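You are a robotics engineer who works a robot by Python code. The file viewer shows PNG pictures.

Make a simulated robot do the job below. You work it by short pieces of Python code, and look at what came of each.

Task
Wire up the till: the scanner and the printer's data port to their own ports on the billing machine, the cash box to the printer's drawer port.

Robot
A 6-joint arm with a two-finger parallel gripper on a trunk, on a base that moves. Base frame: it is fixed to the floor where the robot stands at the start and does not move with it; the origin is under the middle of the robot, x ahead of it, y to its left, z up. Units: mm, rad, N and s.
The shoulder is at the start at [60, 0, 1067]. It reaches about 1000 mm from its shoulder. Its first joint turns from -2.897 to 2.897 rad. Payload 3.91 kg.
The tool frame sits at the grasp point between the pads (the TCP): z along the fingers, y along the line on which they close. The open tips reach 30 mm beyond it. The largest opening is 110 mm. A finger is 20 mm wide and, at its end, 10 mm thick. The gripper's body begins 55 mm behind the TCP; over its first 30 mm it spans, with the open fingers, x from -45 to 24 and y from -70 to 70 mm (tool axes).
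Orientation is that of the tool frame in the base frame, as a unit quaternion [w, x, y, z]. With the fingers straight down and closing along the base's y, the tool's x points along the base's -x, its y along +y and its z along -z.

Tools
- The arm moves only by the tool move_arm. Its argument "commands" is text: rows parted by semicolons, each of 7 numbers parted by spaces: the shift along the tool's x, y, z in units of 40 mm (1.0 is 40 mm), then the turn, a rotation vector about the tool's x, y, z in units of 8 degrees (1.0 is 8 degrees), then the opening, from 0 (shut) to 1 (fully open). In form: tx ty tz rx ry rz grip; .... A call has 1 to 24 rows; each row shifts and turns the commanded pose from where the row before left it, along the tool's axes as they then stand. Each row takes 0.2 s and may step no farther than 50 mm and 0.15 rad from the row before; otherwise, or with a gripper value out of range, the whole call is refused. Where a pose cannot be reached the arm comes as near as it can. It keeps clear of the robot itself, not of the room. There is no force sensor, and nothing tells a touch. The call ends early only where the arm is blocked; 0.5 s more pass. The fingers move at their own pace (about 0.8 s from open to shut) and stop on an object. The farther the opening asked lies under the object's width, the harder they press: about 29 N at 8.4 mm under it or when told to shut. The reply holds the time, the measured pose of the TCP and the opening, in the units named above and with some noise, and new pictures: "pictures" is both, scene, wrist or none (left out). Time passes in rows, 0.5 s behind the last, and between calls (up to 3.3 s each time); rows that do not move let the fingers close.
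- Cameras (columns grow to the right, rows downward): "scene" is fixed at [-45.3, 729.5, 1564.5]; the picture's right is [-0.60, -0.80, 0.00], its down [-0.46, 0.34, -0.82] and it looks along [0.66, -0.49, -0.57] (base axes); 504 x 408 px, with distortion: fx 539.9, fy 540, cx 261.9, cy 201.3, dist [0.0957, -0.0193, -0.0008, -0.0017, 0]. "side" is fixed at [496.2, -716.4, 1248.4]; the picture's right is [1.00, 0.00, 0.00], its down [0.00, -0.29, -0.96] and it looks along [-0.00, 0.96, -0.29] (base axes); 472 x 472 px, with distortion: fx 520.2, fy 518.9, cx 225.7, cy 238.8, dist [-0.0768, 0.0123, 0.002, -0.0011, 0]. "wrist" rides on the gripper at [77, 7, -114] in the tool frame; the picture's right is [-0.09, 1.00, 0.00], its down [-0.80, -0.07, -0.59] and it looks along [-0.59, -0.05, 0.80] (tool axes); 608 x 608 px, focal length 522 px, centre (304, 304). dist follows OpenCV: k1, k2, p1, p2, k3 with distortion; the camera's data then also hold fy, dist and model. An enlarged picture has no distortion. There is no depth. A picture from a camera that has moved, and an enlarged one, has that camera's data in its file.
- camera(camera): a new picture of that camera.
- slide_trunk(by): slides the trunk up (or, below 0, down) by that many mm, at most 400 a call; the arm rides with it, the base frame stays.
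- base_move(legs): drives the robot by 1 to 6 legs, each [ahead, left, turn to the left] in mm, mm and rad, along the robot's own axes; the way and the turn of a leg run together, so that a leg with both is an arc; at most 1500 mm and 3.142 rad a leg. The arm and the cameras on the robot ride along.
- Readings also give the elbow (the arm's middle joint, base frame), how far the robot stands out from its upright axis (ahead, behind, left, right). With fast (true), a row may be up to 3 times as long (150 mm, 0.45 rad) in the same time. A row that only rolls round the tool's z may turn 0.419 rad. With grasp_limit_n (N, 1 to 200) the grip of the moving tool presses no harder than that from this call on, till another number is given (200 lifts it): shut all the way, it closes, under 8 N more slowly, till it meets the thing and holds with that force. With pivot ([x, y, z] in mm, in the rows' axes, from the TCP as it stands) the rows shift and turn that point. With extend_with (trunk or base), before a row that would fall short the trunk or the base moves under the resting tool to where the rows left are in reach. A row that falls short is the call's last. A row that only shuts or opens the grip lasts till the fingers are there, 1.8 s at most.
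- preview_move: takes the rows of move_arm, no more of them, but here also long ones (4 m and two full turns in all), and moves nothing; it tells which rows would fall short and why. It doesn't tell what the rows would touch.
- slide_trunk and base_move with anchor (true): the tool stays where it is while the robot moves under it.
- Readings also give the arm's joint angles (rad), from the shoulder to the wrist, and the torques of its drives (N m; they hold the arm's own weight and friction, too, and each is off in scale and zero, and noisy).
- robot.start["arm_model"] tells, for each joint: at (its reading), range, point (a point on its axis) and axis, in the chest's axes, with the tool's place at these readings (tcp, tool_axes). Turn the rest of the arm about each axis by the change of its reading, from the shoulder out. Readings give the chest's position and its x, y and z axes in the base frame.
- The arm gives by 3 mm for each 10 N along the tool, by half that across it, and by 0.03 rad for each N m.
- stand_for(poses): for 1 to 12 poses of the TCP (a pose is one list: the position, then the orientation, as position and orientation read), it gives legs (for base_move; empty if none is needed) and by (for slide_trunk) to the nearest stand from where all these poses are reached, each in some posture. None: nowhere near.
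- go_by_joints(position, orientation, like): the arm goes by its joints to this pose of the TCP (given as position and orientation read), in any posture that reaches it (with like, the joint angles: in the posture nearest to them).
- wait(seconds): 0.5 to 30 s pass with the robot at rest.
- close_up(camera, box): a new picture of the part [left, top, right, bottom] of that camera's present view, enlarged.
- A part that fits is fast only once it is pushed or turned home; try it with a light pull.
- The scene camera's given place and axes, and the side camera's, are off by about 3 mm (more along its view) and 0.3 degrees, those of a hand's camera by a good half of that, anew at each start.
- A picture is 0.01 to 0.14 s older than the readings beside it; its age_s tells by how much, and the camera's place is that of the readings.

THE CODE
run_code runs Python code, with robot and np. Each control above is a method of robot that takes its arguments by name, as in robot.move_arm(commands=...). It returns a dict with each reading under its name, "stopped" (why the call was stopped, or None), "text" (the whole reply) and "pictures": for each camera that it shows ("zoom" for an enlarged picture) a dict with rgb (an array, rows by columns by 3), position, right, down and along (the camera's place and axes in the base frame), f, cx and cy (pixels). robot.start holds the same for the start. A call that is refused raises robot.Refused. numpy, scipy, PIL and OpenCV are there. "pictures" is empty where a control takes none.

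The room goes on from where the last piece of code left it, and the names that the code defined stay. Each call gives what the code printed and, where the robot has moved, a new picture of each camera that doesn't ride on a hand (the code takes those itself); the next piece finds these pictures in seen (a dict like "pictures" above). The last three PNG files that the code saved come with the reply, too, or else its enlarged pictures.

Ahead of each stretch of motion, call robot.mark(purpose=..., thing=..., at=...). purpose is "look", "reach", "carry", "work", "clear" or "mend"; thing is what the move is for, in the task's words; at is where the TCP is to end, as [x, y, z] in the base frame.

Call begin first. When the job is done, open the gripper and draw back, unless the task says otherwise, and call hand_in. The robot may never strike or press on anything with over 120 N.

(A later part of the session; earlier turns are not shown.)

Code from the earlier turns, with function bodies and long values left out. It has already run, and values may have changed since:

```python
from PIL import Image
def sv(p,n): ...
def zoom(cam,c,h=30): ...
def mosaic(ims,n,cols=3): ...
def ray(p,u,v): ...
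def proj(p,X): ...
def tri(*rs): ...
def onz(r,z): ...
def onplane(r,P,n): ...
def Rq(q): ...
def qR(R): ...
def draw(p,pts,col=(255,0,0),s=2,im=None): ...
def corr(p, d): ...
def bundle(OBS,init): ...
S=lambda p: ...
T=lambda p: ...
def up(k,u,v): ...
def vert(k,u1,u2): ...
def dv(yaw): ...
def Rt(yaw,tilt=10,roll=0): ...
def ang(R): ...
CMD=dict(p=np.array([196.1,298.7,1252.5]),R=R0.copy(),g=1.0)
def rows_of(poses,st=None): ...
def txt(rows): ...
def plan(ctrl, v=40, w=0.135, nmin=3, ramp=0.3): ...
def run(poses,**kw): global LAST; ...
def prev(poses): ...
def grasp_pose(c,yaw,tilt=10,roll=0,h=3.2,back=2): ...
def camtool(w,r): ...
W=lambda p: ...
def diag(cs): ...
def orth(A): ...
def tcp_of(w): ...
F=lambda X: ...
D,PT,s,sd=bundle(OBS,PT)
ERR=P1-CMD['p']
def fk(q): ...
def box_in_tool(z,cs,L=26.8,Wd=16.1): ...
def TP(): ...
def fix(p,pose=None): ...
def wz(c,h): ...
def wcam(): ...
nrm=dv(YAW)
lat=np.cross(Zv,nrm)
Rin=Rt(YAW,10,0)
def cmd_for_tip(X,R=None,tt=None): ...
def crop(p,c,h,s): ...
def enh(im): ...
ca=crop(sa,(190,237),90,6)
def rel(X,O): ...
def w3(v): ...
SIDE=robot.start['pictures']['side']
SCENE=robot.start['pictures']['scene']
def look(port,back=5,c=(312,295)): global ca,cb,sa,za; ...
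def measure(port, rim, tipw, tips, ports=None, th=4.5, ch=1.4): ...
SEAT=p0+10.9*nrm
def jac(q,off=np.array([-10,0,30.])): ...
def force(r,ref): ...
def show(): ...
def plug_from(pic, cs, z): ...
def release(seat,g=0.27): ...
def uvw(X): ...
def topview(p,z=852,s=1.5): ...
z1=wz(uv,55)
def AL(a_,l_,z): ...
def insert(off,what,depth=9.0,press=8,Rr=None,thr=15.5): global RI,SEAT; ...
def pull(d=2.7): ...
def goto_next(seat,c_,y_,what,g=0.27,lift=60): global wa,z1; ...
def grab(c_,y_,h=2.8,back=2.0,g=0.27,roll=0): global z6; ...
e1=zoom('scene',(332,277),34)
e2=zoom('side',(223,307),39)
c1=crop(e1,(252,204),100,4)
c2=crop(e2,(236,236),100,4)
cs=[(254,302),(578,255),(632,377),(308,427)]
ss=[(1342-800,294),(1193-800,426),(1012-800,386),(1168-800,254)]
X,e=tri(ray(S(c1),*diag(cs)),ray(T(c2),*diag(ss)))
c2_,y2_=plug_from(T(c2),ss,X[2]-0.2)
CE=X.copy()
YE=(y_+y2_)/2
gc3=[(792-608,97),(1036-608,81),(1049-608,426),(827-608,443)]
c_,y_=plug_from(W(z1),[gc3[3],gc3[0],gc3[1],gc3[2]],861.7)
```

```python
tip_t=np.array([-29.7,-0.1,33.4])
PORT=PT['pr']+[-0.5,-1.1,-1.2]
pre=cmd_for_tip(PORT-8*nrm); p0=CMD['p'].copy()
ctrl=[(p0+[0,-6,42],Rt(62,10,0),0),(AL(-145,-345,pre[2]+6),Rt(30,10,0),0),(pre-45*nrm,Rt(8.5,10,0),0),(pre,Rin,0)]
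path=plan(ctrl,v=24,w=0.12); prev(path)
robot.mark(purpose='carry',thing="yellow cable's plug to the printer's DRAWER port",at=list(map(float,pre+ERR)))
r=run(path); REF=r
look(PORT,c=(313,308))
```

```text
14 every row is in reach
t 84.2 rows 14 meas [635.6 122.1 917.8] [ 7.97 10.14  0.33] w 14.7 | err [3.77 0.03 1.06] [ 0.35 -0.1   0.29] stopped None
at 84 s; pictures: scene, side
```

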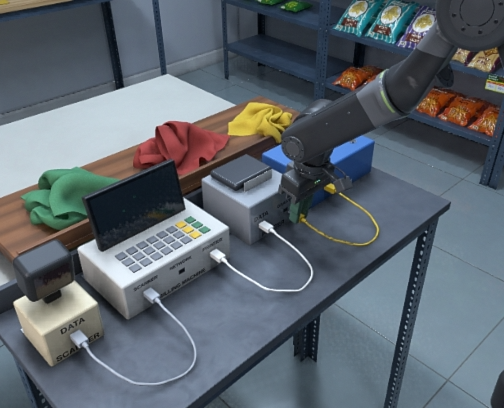

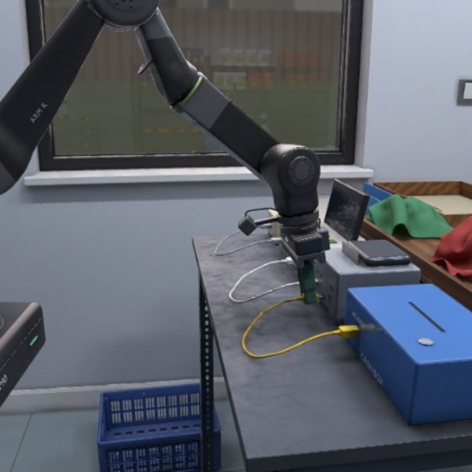

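View /workdir/runs/start0/z.png

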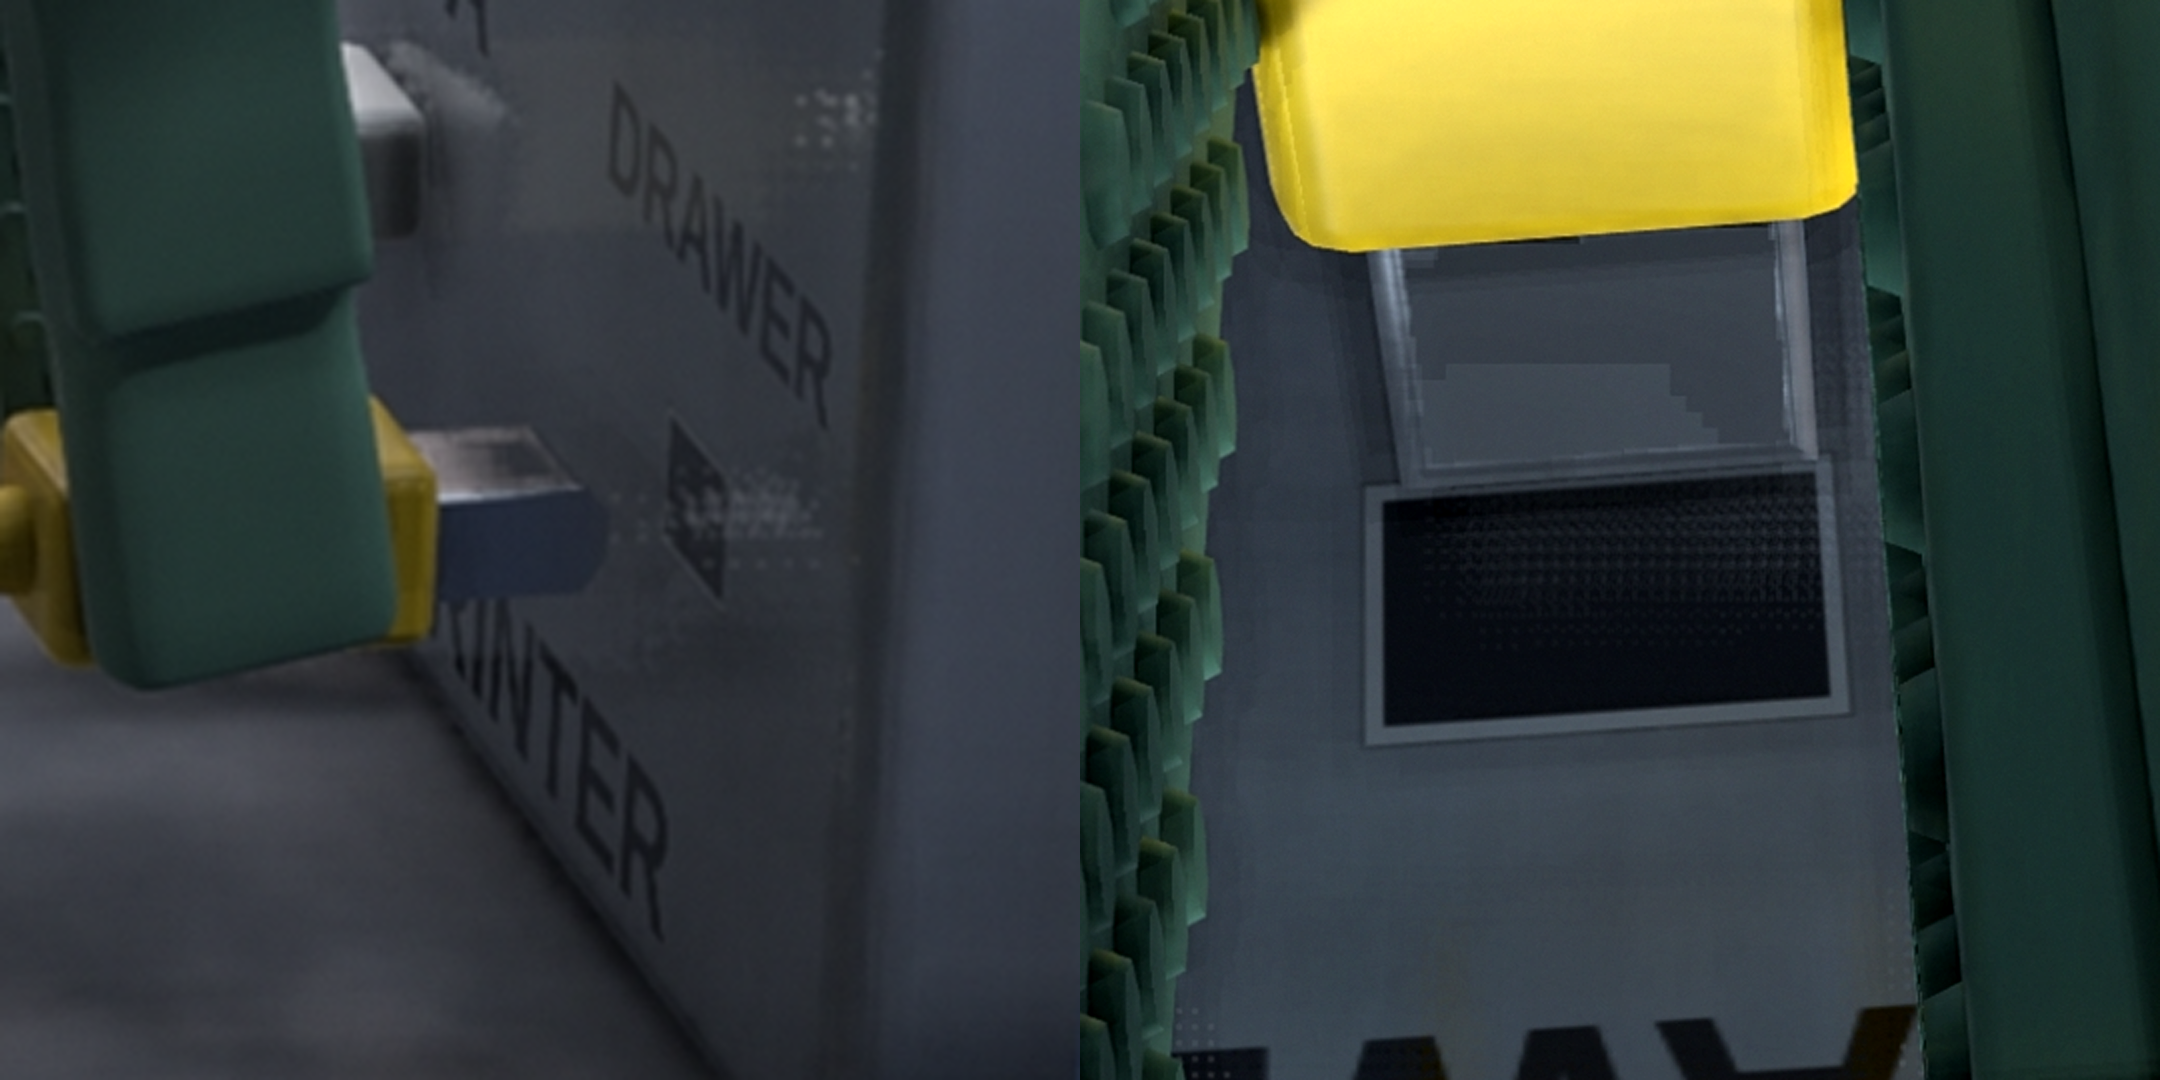

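```python
pc=[(1382,501),(1815,472),(1831,695),(1385,726)]
off,Xp=measure(PORT,pc,[(1401,471),(1816,442)],(584,427,595),(696,508),th=8.0,ch=2.0)
print(off,Xp-PORT,proj(T(ca),PT['pr']))
Xs=onplane(ray(T(ca),696,508),Xp,lat)
e_=rel(onplane(ray(T(ca),608,530),Xp+(off[1]-5.85)*lat,lat),Xs); print(e_,rel(onplane(ray(T(ca),435,490),Xp+(off[1]-7.5)*lat,lat),Xs))
off[0]=e_[0]
assert abs(off[1])<1.5 and abs(off[2])<1.5
ok=insert(off,"push the yellow plug into the printer's DRAWER port",depth=13.5,press=8)
for u in (720,725,730): print(u,rel(onplane(ray(T(ca),u,490),Xp-7.5*lat,lat),Xs))
```

```text
port [676.34 126.15 891.34] wrist [ 0.   -0.12 -1.4 ] side [ 0.67 -0.    0.8 ]
width 11.66939629726544 skew 0.006063788762142863 along wrist -8.189929347744751 along side -7.631302141130615 lat 0.8000268398628694 dz 0.005933123463591983
[-7.91  0.8   0.01] [-0.6  -0.59  1.26] [697.17 510.4 ]
[-8.14 -5.05  0.88] [-21.45  -6.7    5.31]
t 85.9 rows 7 meas [651.6 124.4 918.5] [7.6  9.2  0.08] w 14.7 | err [-1.78  0.23  1.77] [-0.03  0.8  -0.08] stopped None
force [11.49 -0.74 -0.08]
t 86.8 rows 4 meas [657.2 125.1 918.8] [7.6  8.74 0.11] w 14.7 | err [-4.1  -0.14  2.07] [-0.06  1.26 -0.08] stopped None
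force [19.71 -1.49 -0.29]
720 [-1.03 -7.5   4.57]
725 [-0.67 -7.5   4.55]
730 [-0.3  -7.5   4.53]
at 87 s; pictures: scene, side, v.png
```

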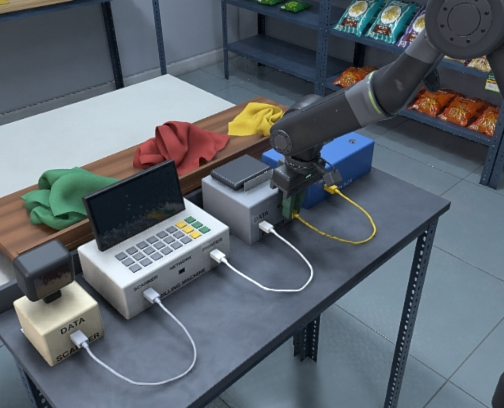

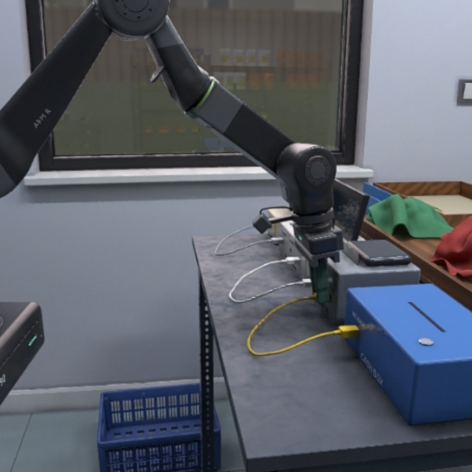

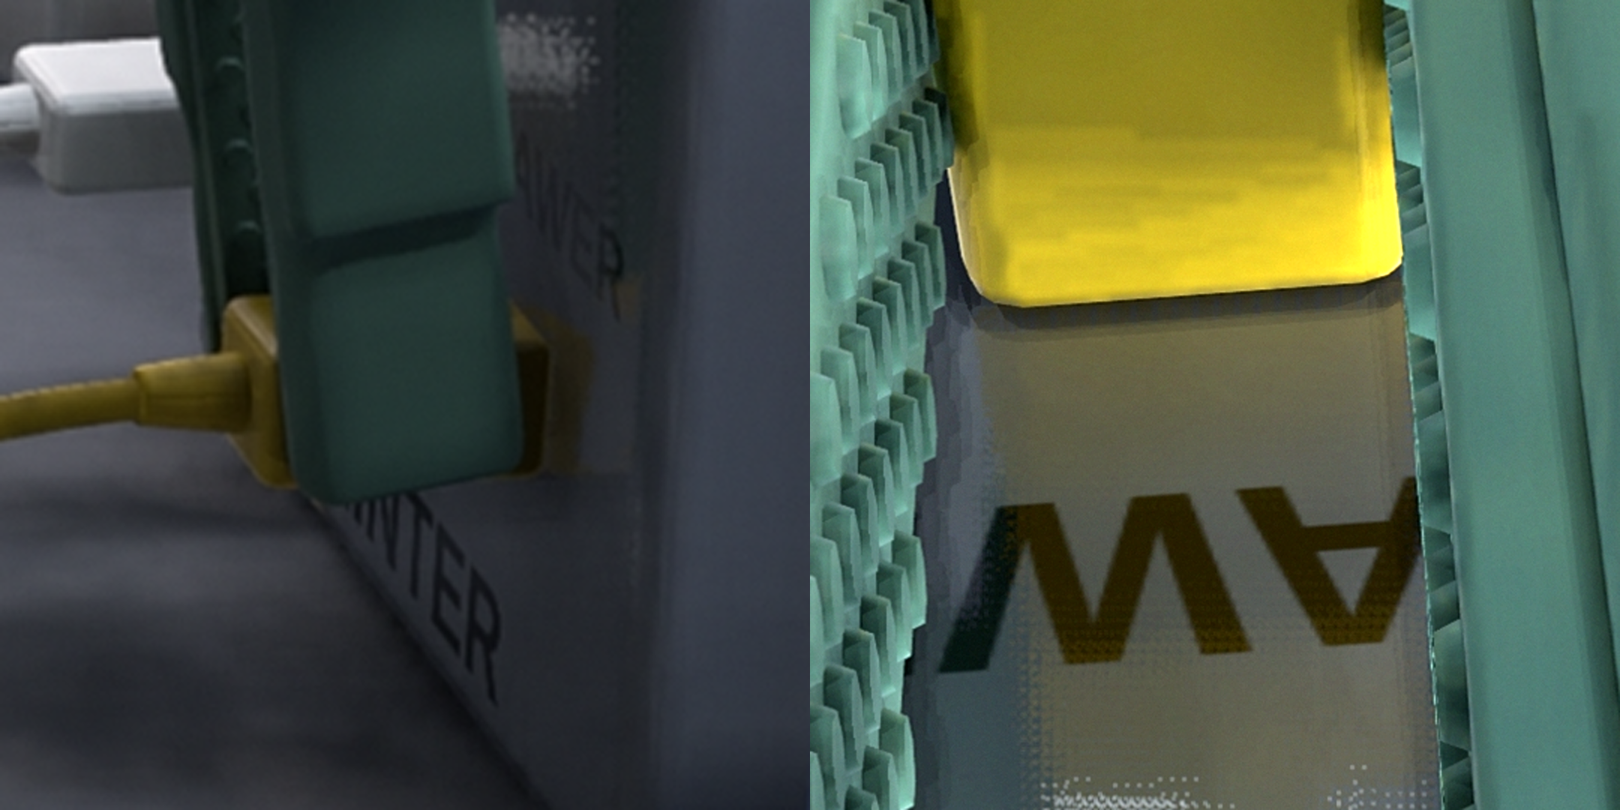

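View /workdir/runs/start0/z.png

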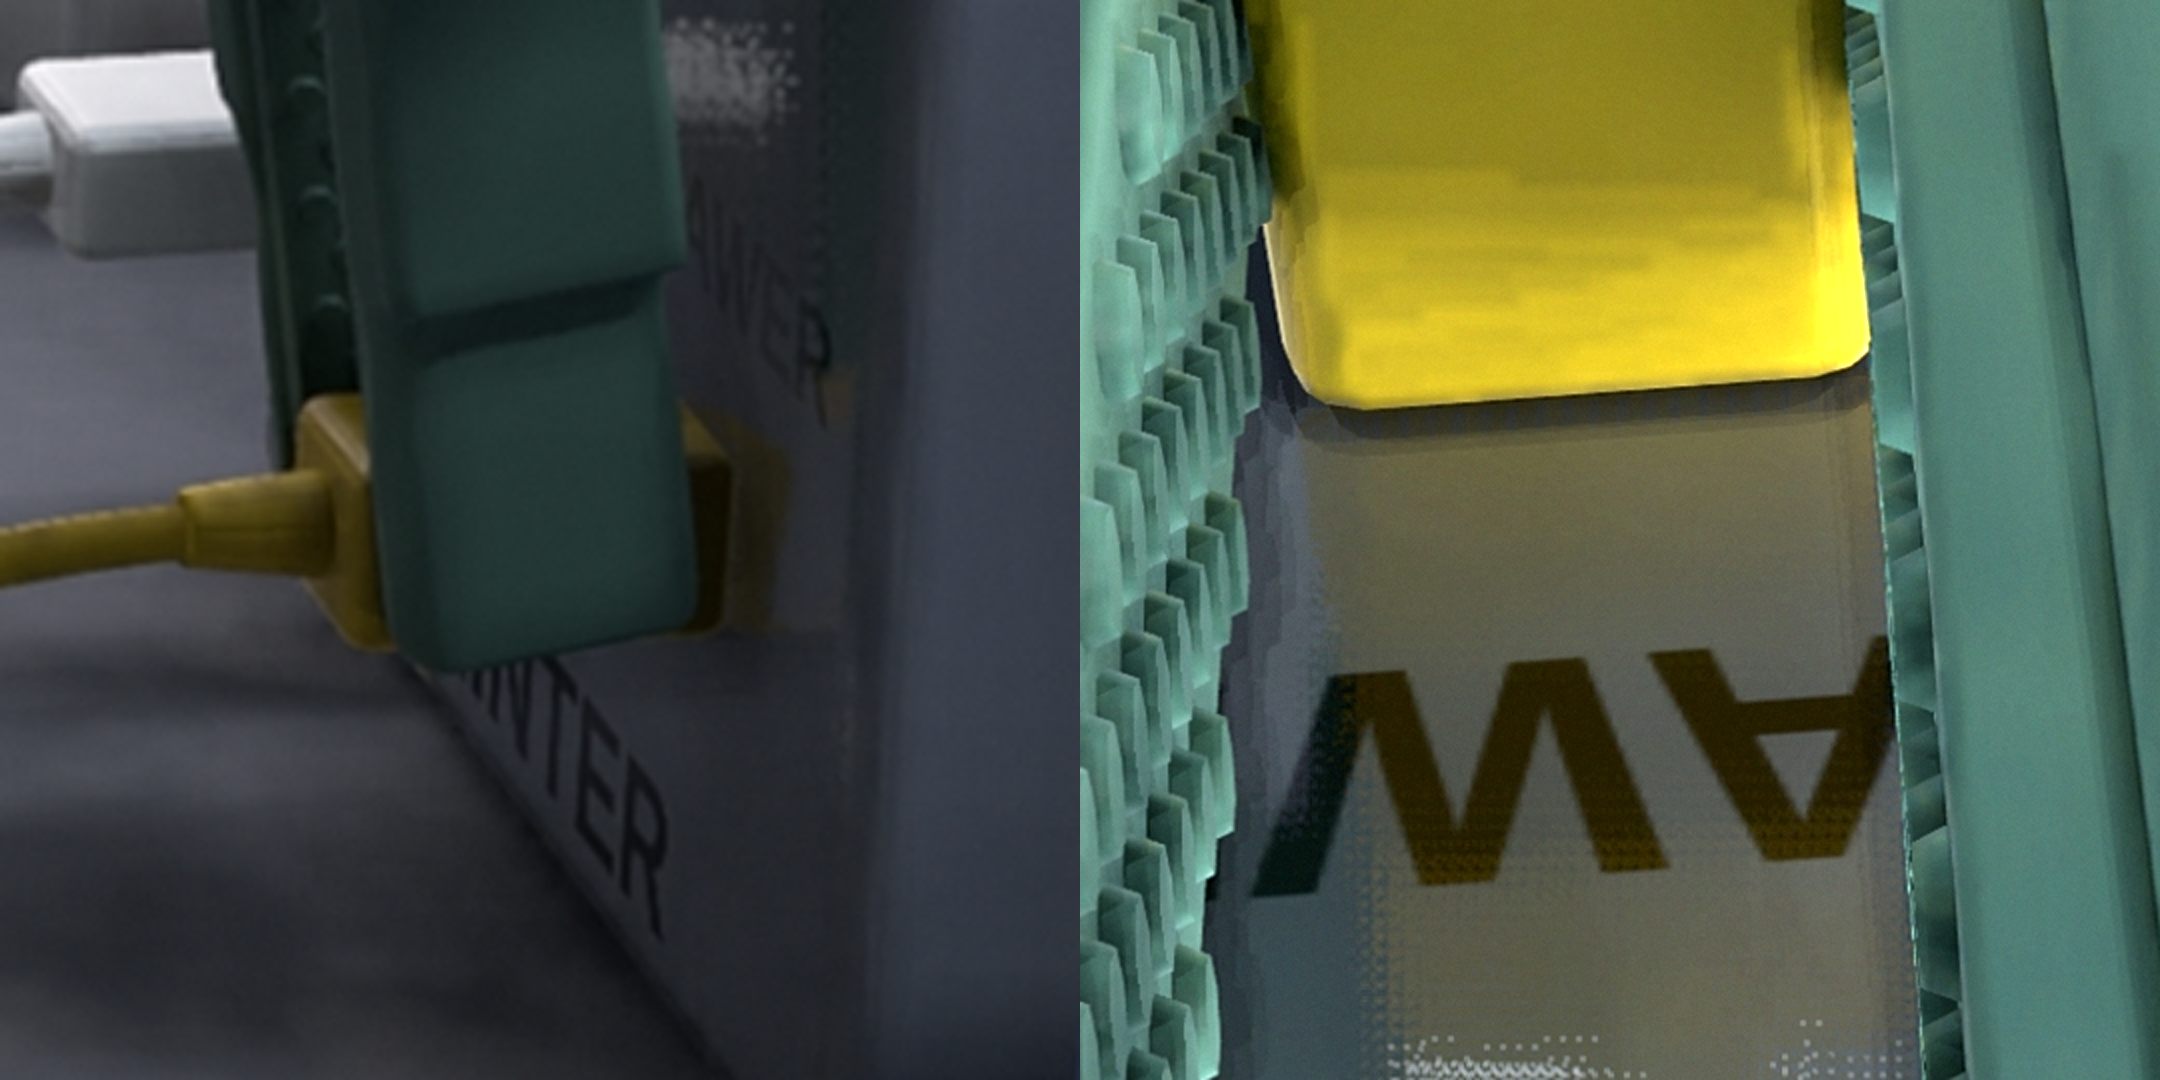

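```python
pull(3.6)
```

```text
t 87.7 rows 4 meas [656.7 124.1 918.4] [ 7.61 10.01  0.14] w 14.7 | err [6.89 0.41 1.67] [ 0.14  0.01 -0.07] stopped None
force [-2.27 -0.74  2.25] [-0.05, -23.95, 0.28, -5.67, -1.06, 0.31, 0.05] [-0.24, -23.15, 0.23, -6.12, -0.95, -0.13, -0.05]
at 88 s; pictures: scene, side, v.png
```

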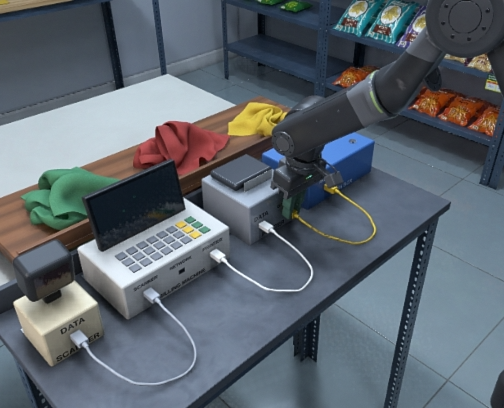

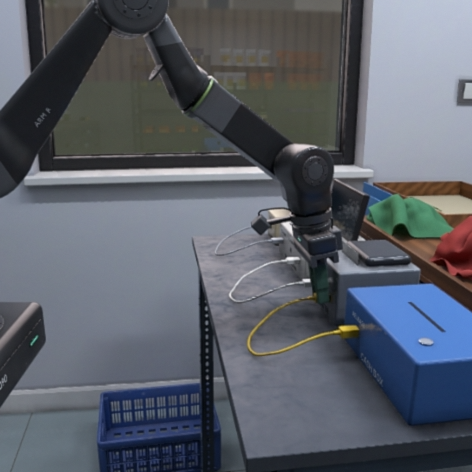

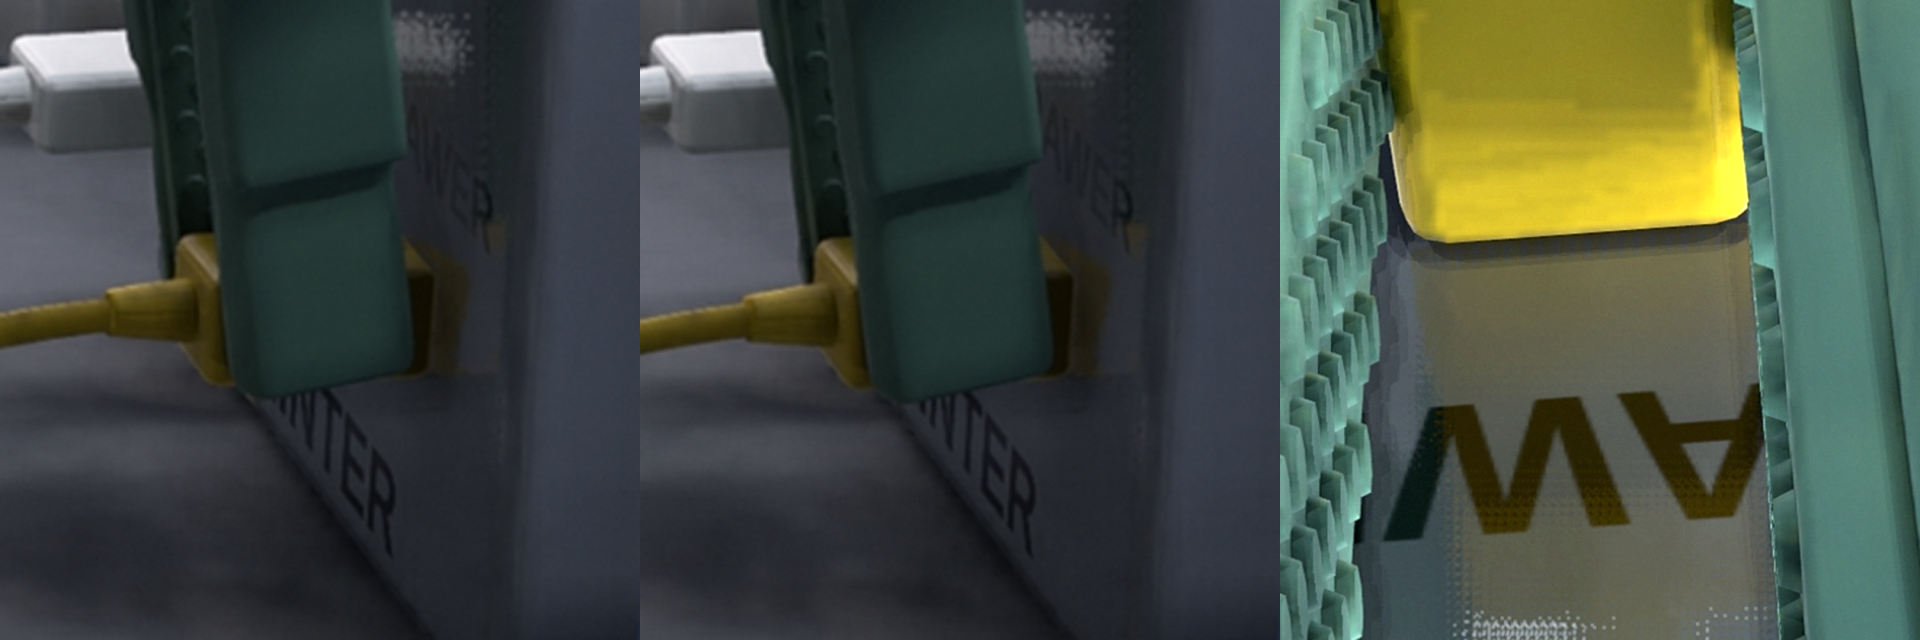

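```python
seat=SEAT-2*nrm
end=seat+w3([-190,-50,190])
robot.mark(purpose='clear',thing='let go of the last plug and draw back from the till',at=list(map(float,end+ERR)))
run([(seat,Rin,0),(seat,Rin,0.27)])
p0=CMD['p'].copy()
path=plan([(p0+w3([-18,0,70]),Rin,0.27),(p0+w3([-80,-15,140]),Rin,0.7),(end,Rin,1.0)],v=34); prev(path)
r=run(path)
ims=[];ims2=[]
for k in ('sc','bs','bp','pd','pr','cb'):
    ims.append(zoom('scene',proj(S(SCENE),PT[k]-10*nrm),34)['rgb'])
    z=zoom('side',proj(T(SIDE),PT[k]-10*nrm),39); ims2.append(crop(T(z),proj(T(z),PT[k]-10*nrm),110,2.4)['rgb'])
mosaic(ims,'f1.png'); mosaic(ims2,'f2.png')
for n in ('f1.png','f2.png'): sv(np.array(Image.open(n)),n)
```

```text
t 88.9 rows 2 meas [654.7 126.1 918.8] [ 7.61 10.01  0.14] w 30.0 | err [3.31 2.19 2.07] [ 0.14  0.01 -0.07] stopped None
12 every row is in reach
t 91.8 rows 12 meas [ 472.5   49.5 1109.1] [ 7.59 10.11 -0.1 ] w 109.0 | err [2.72 0.54 2.37] [-0.08 -0.12 -0.09] stopped None
at 92 s; pictures: scene, side, f1.png, f2.png
```

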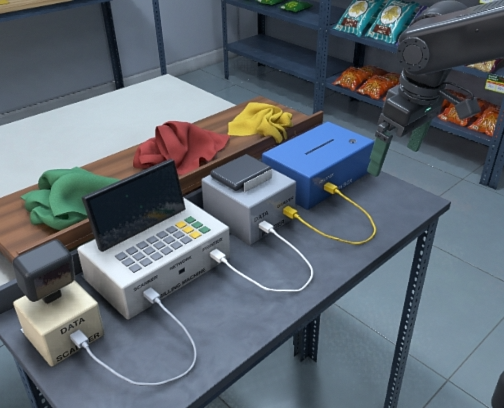

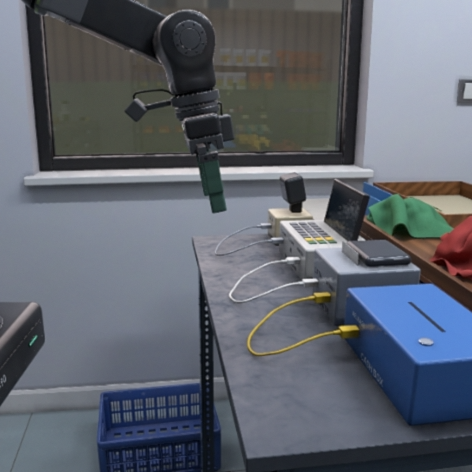

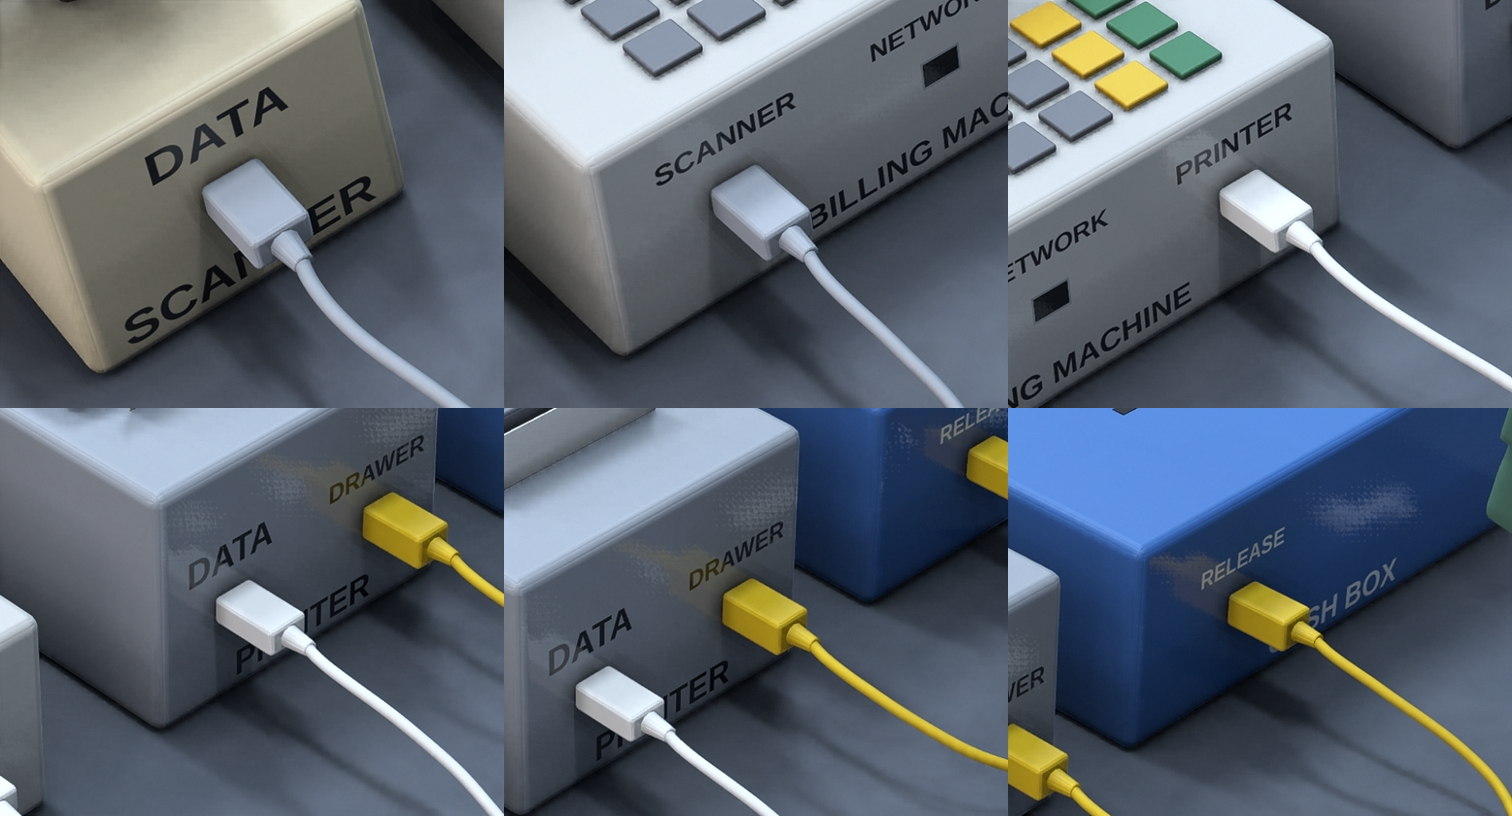

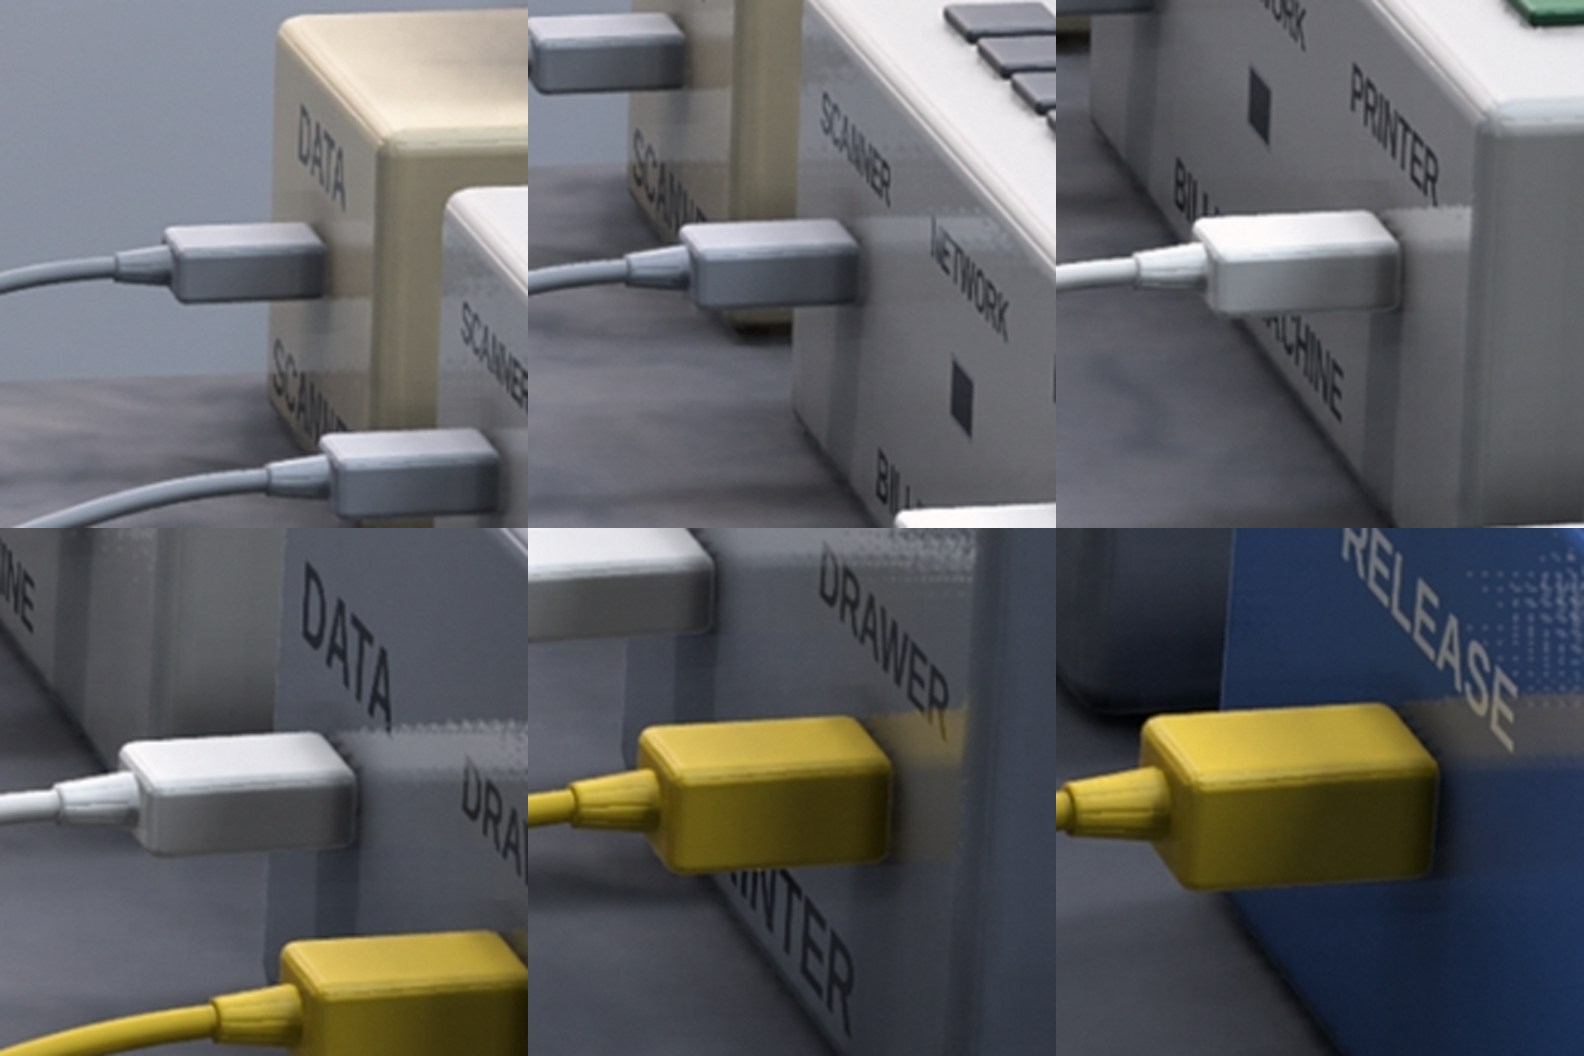

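Request:
hand_in()

```text
Handed in.
```

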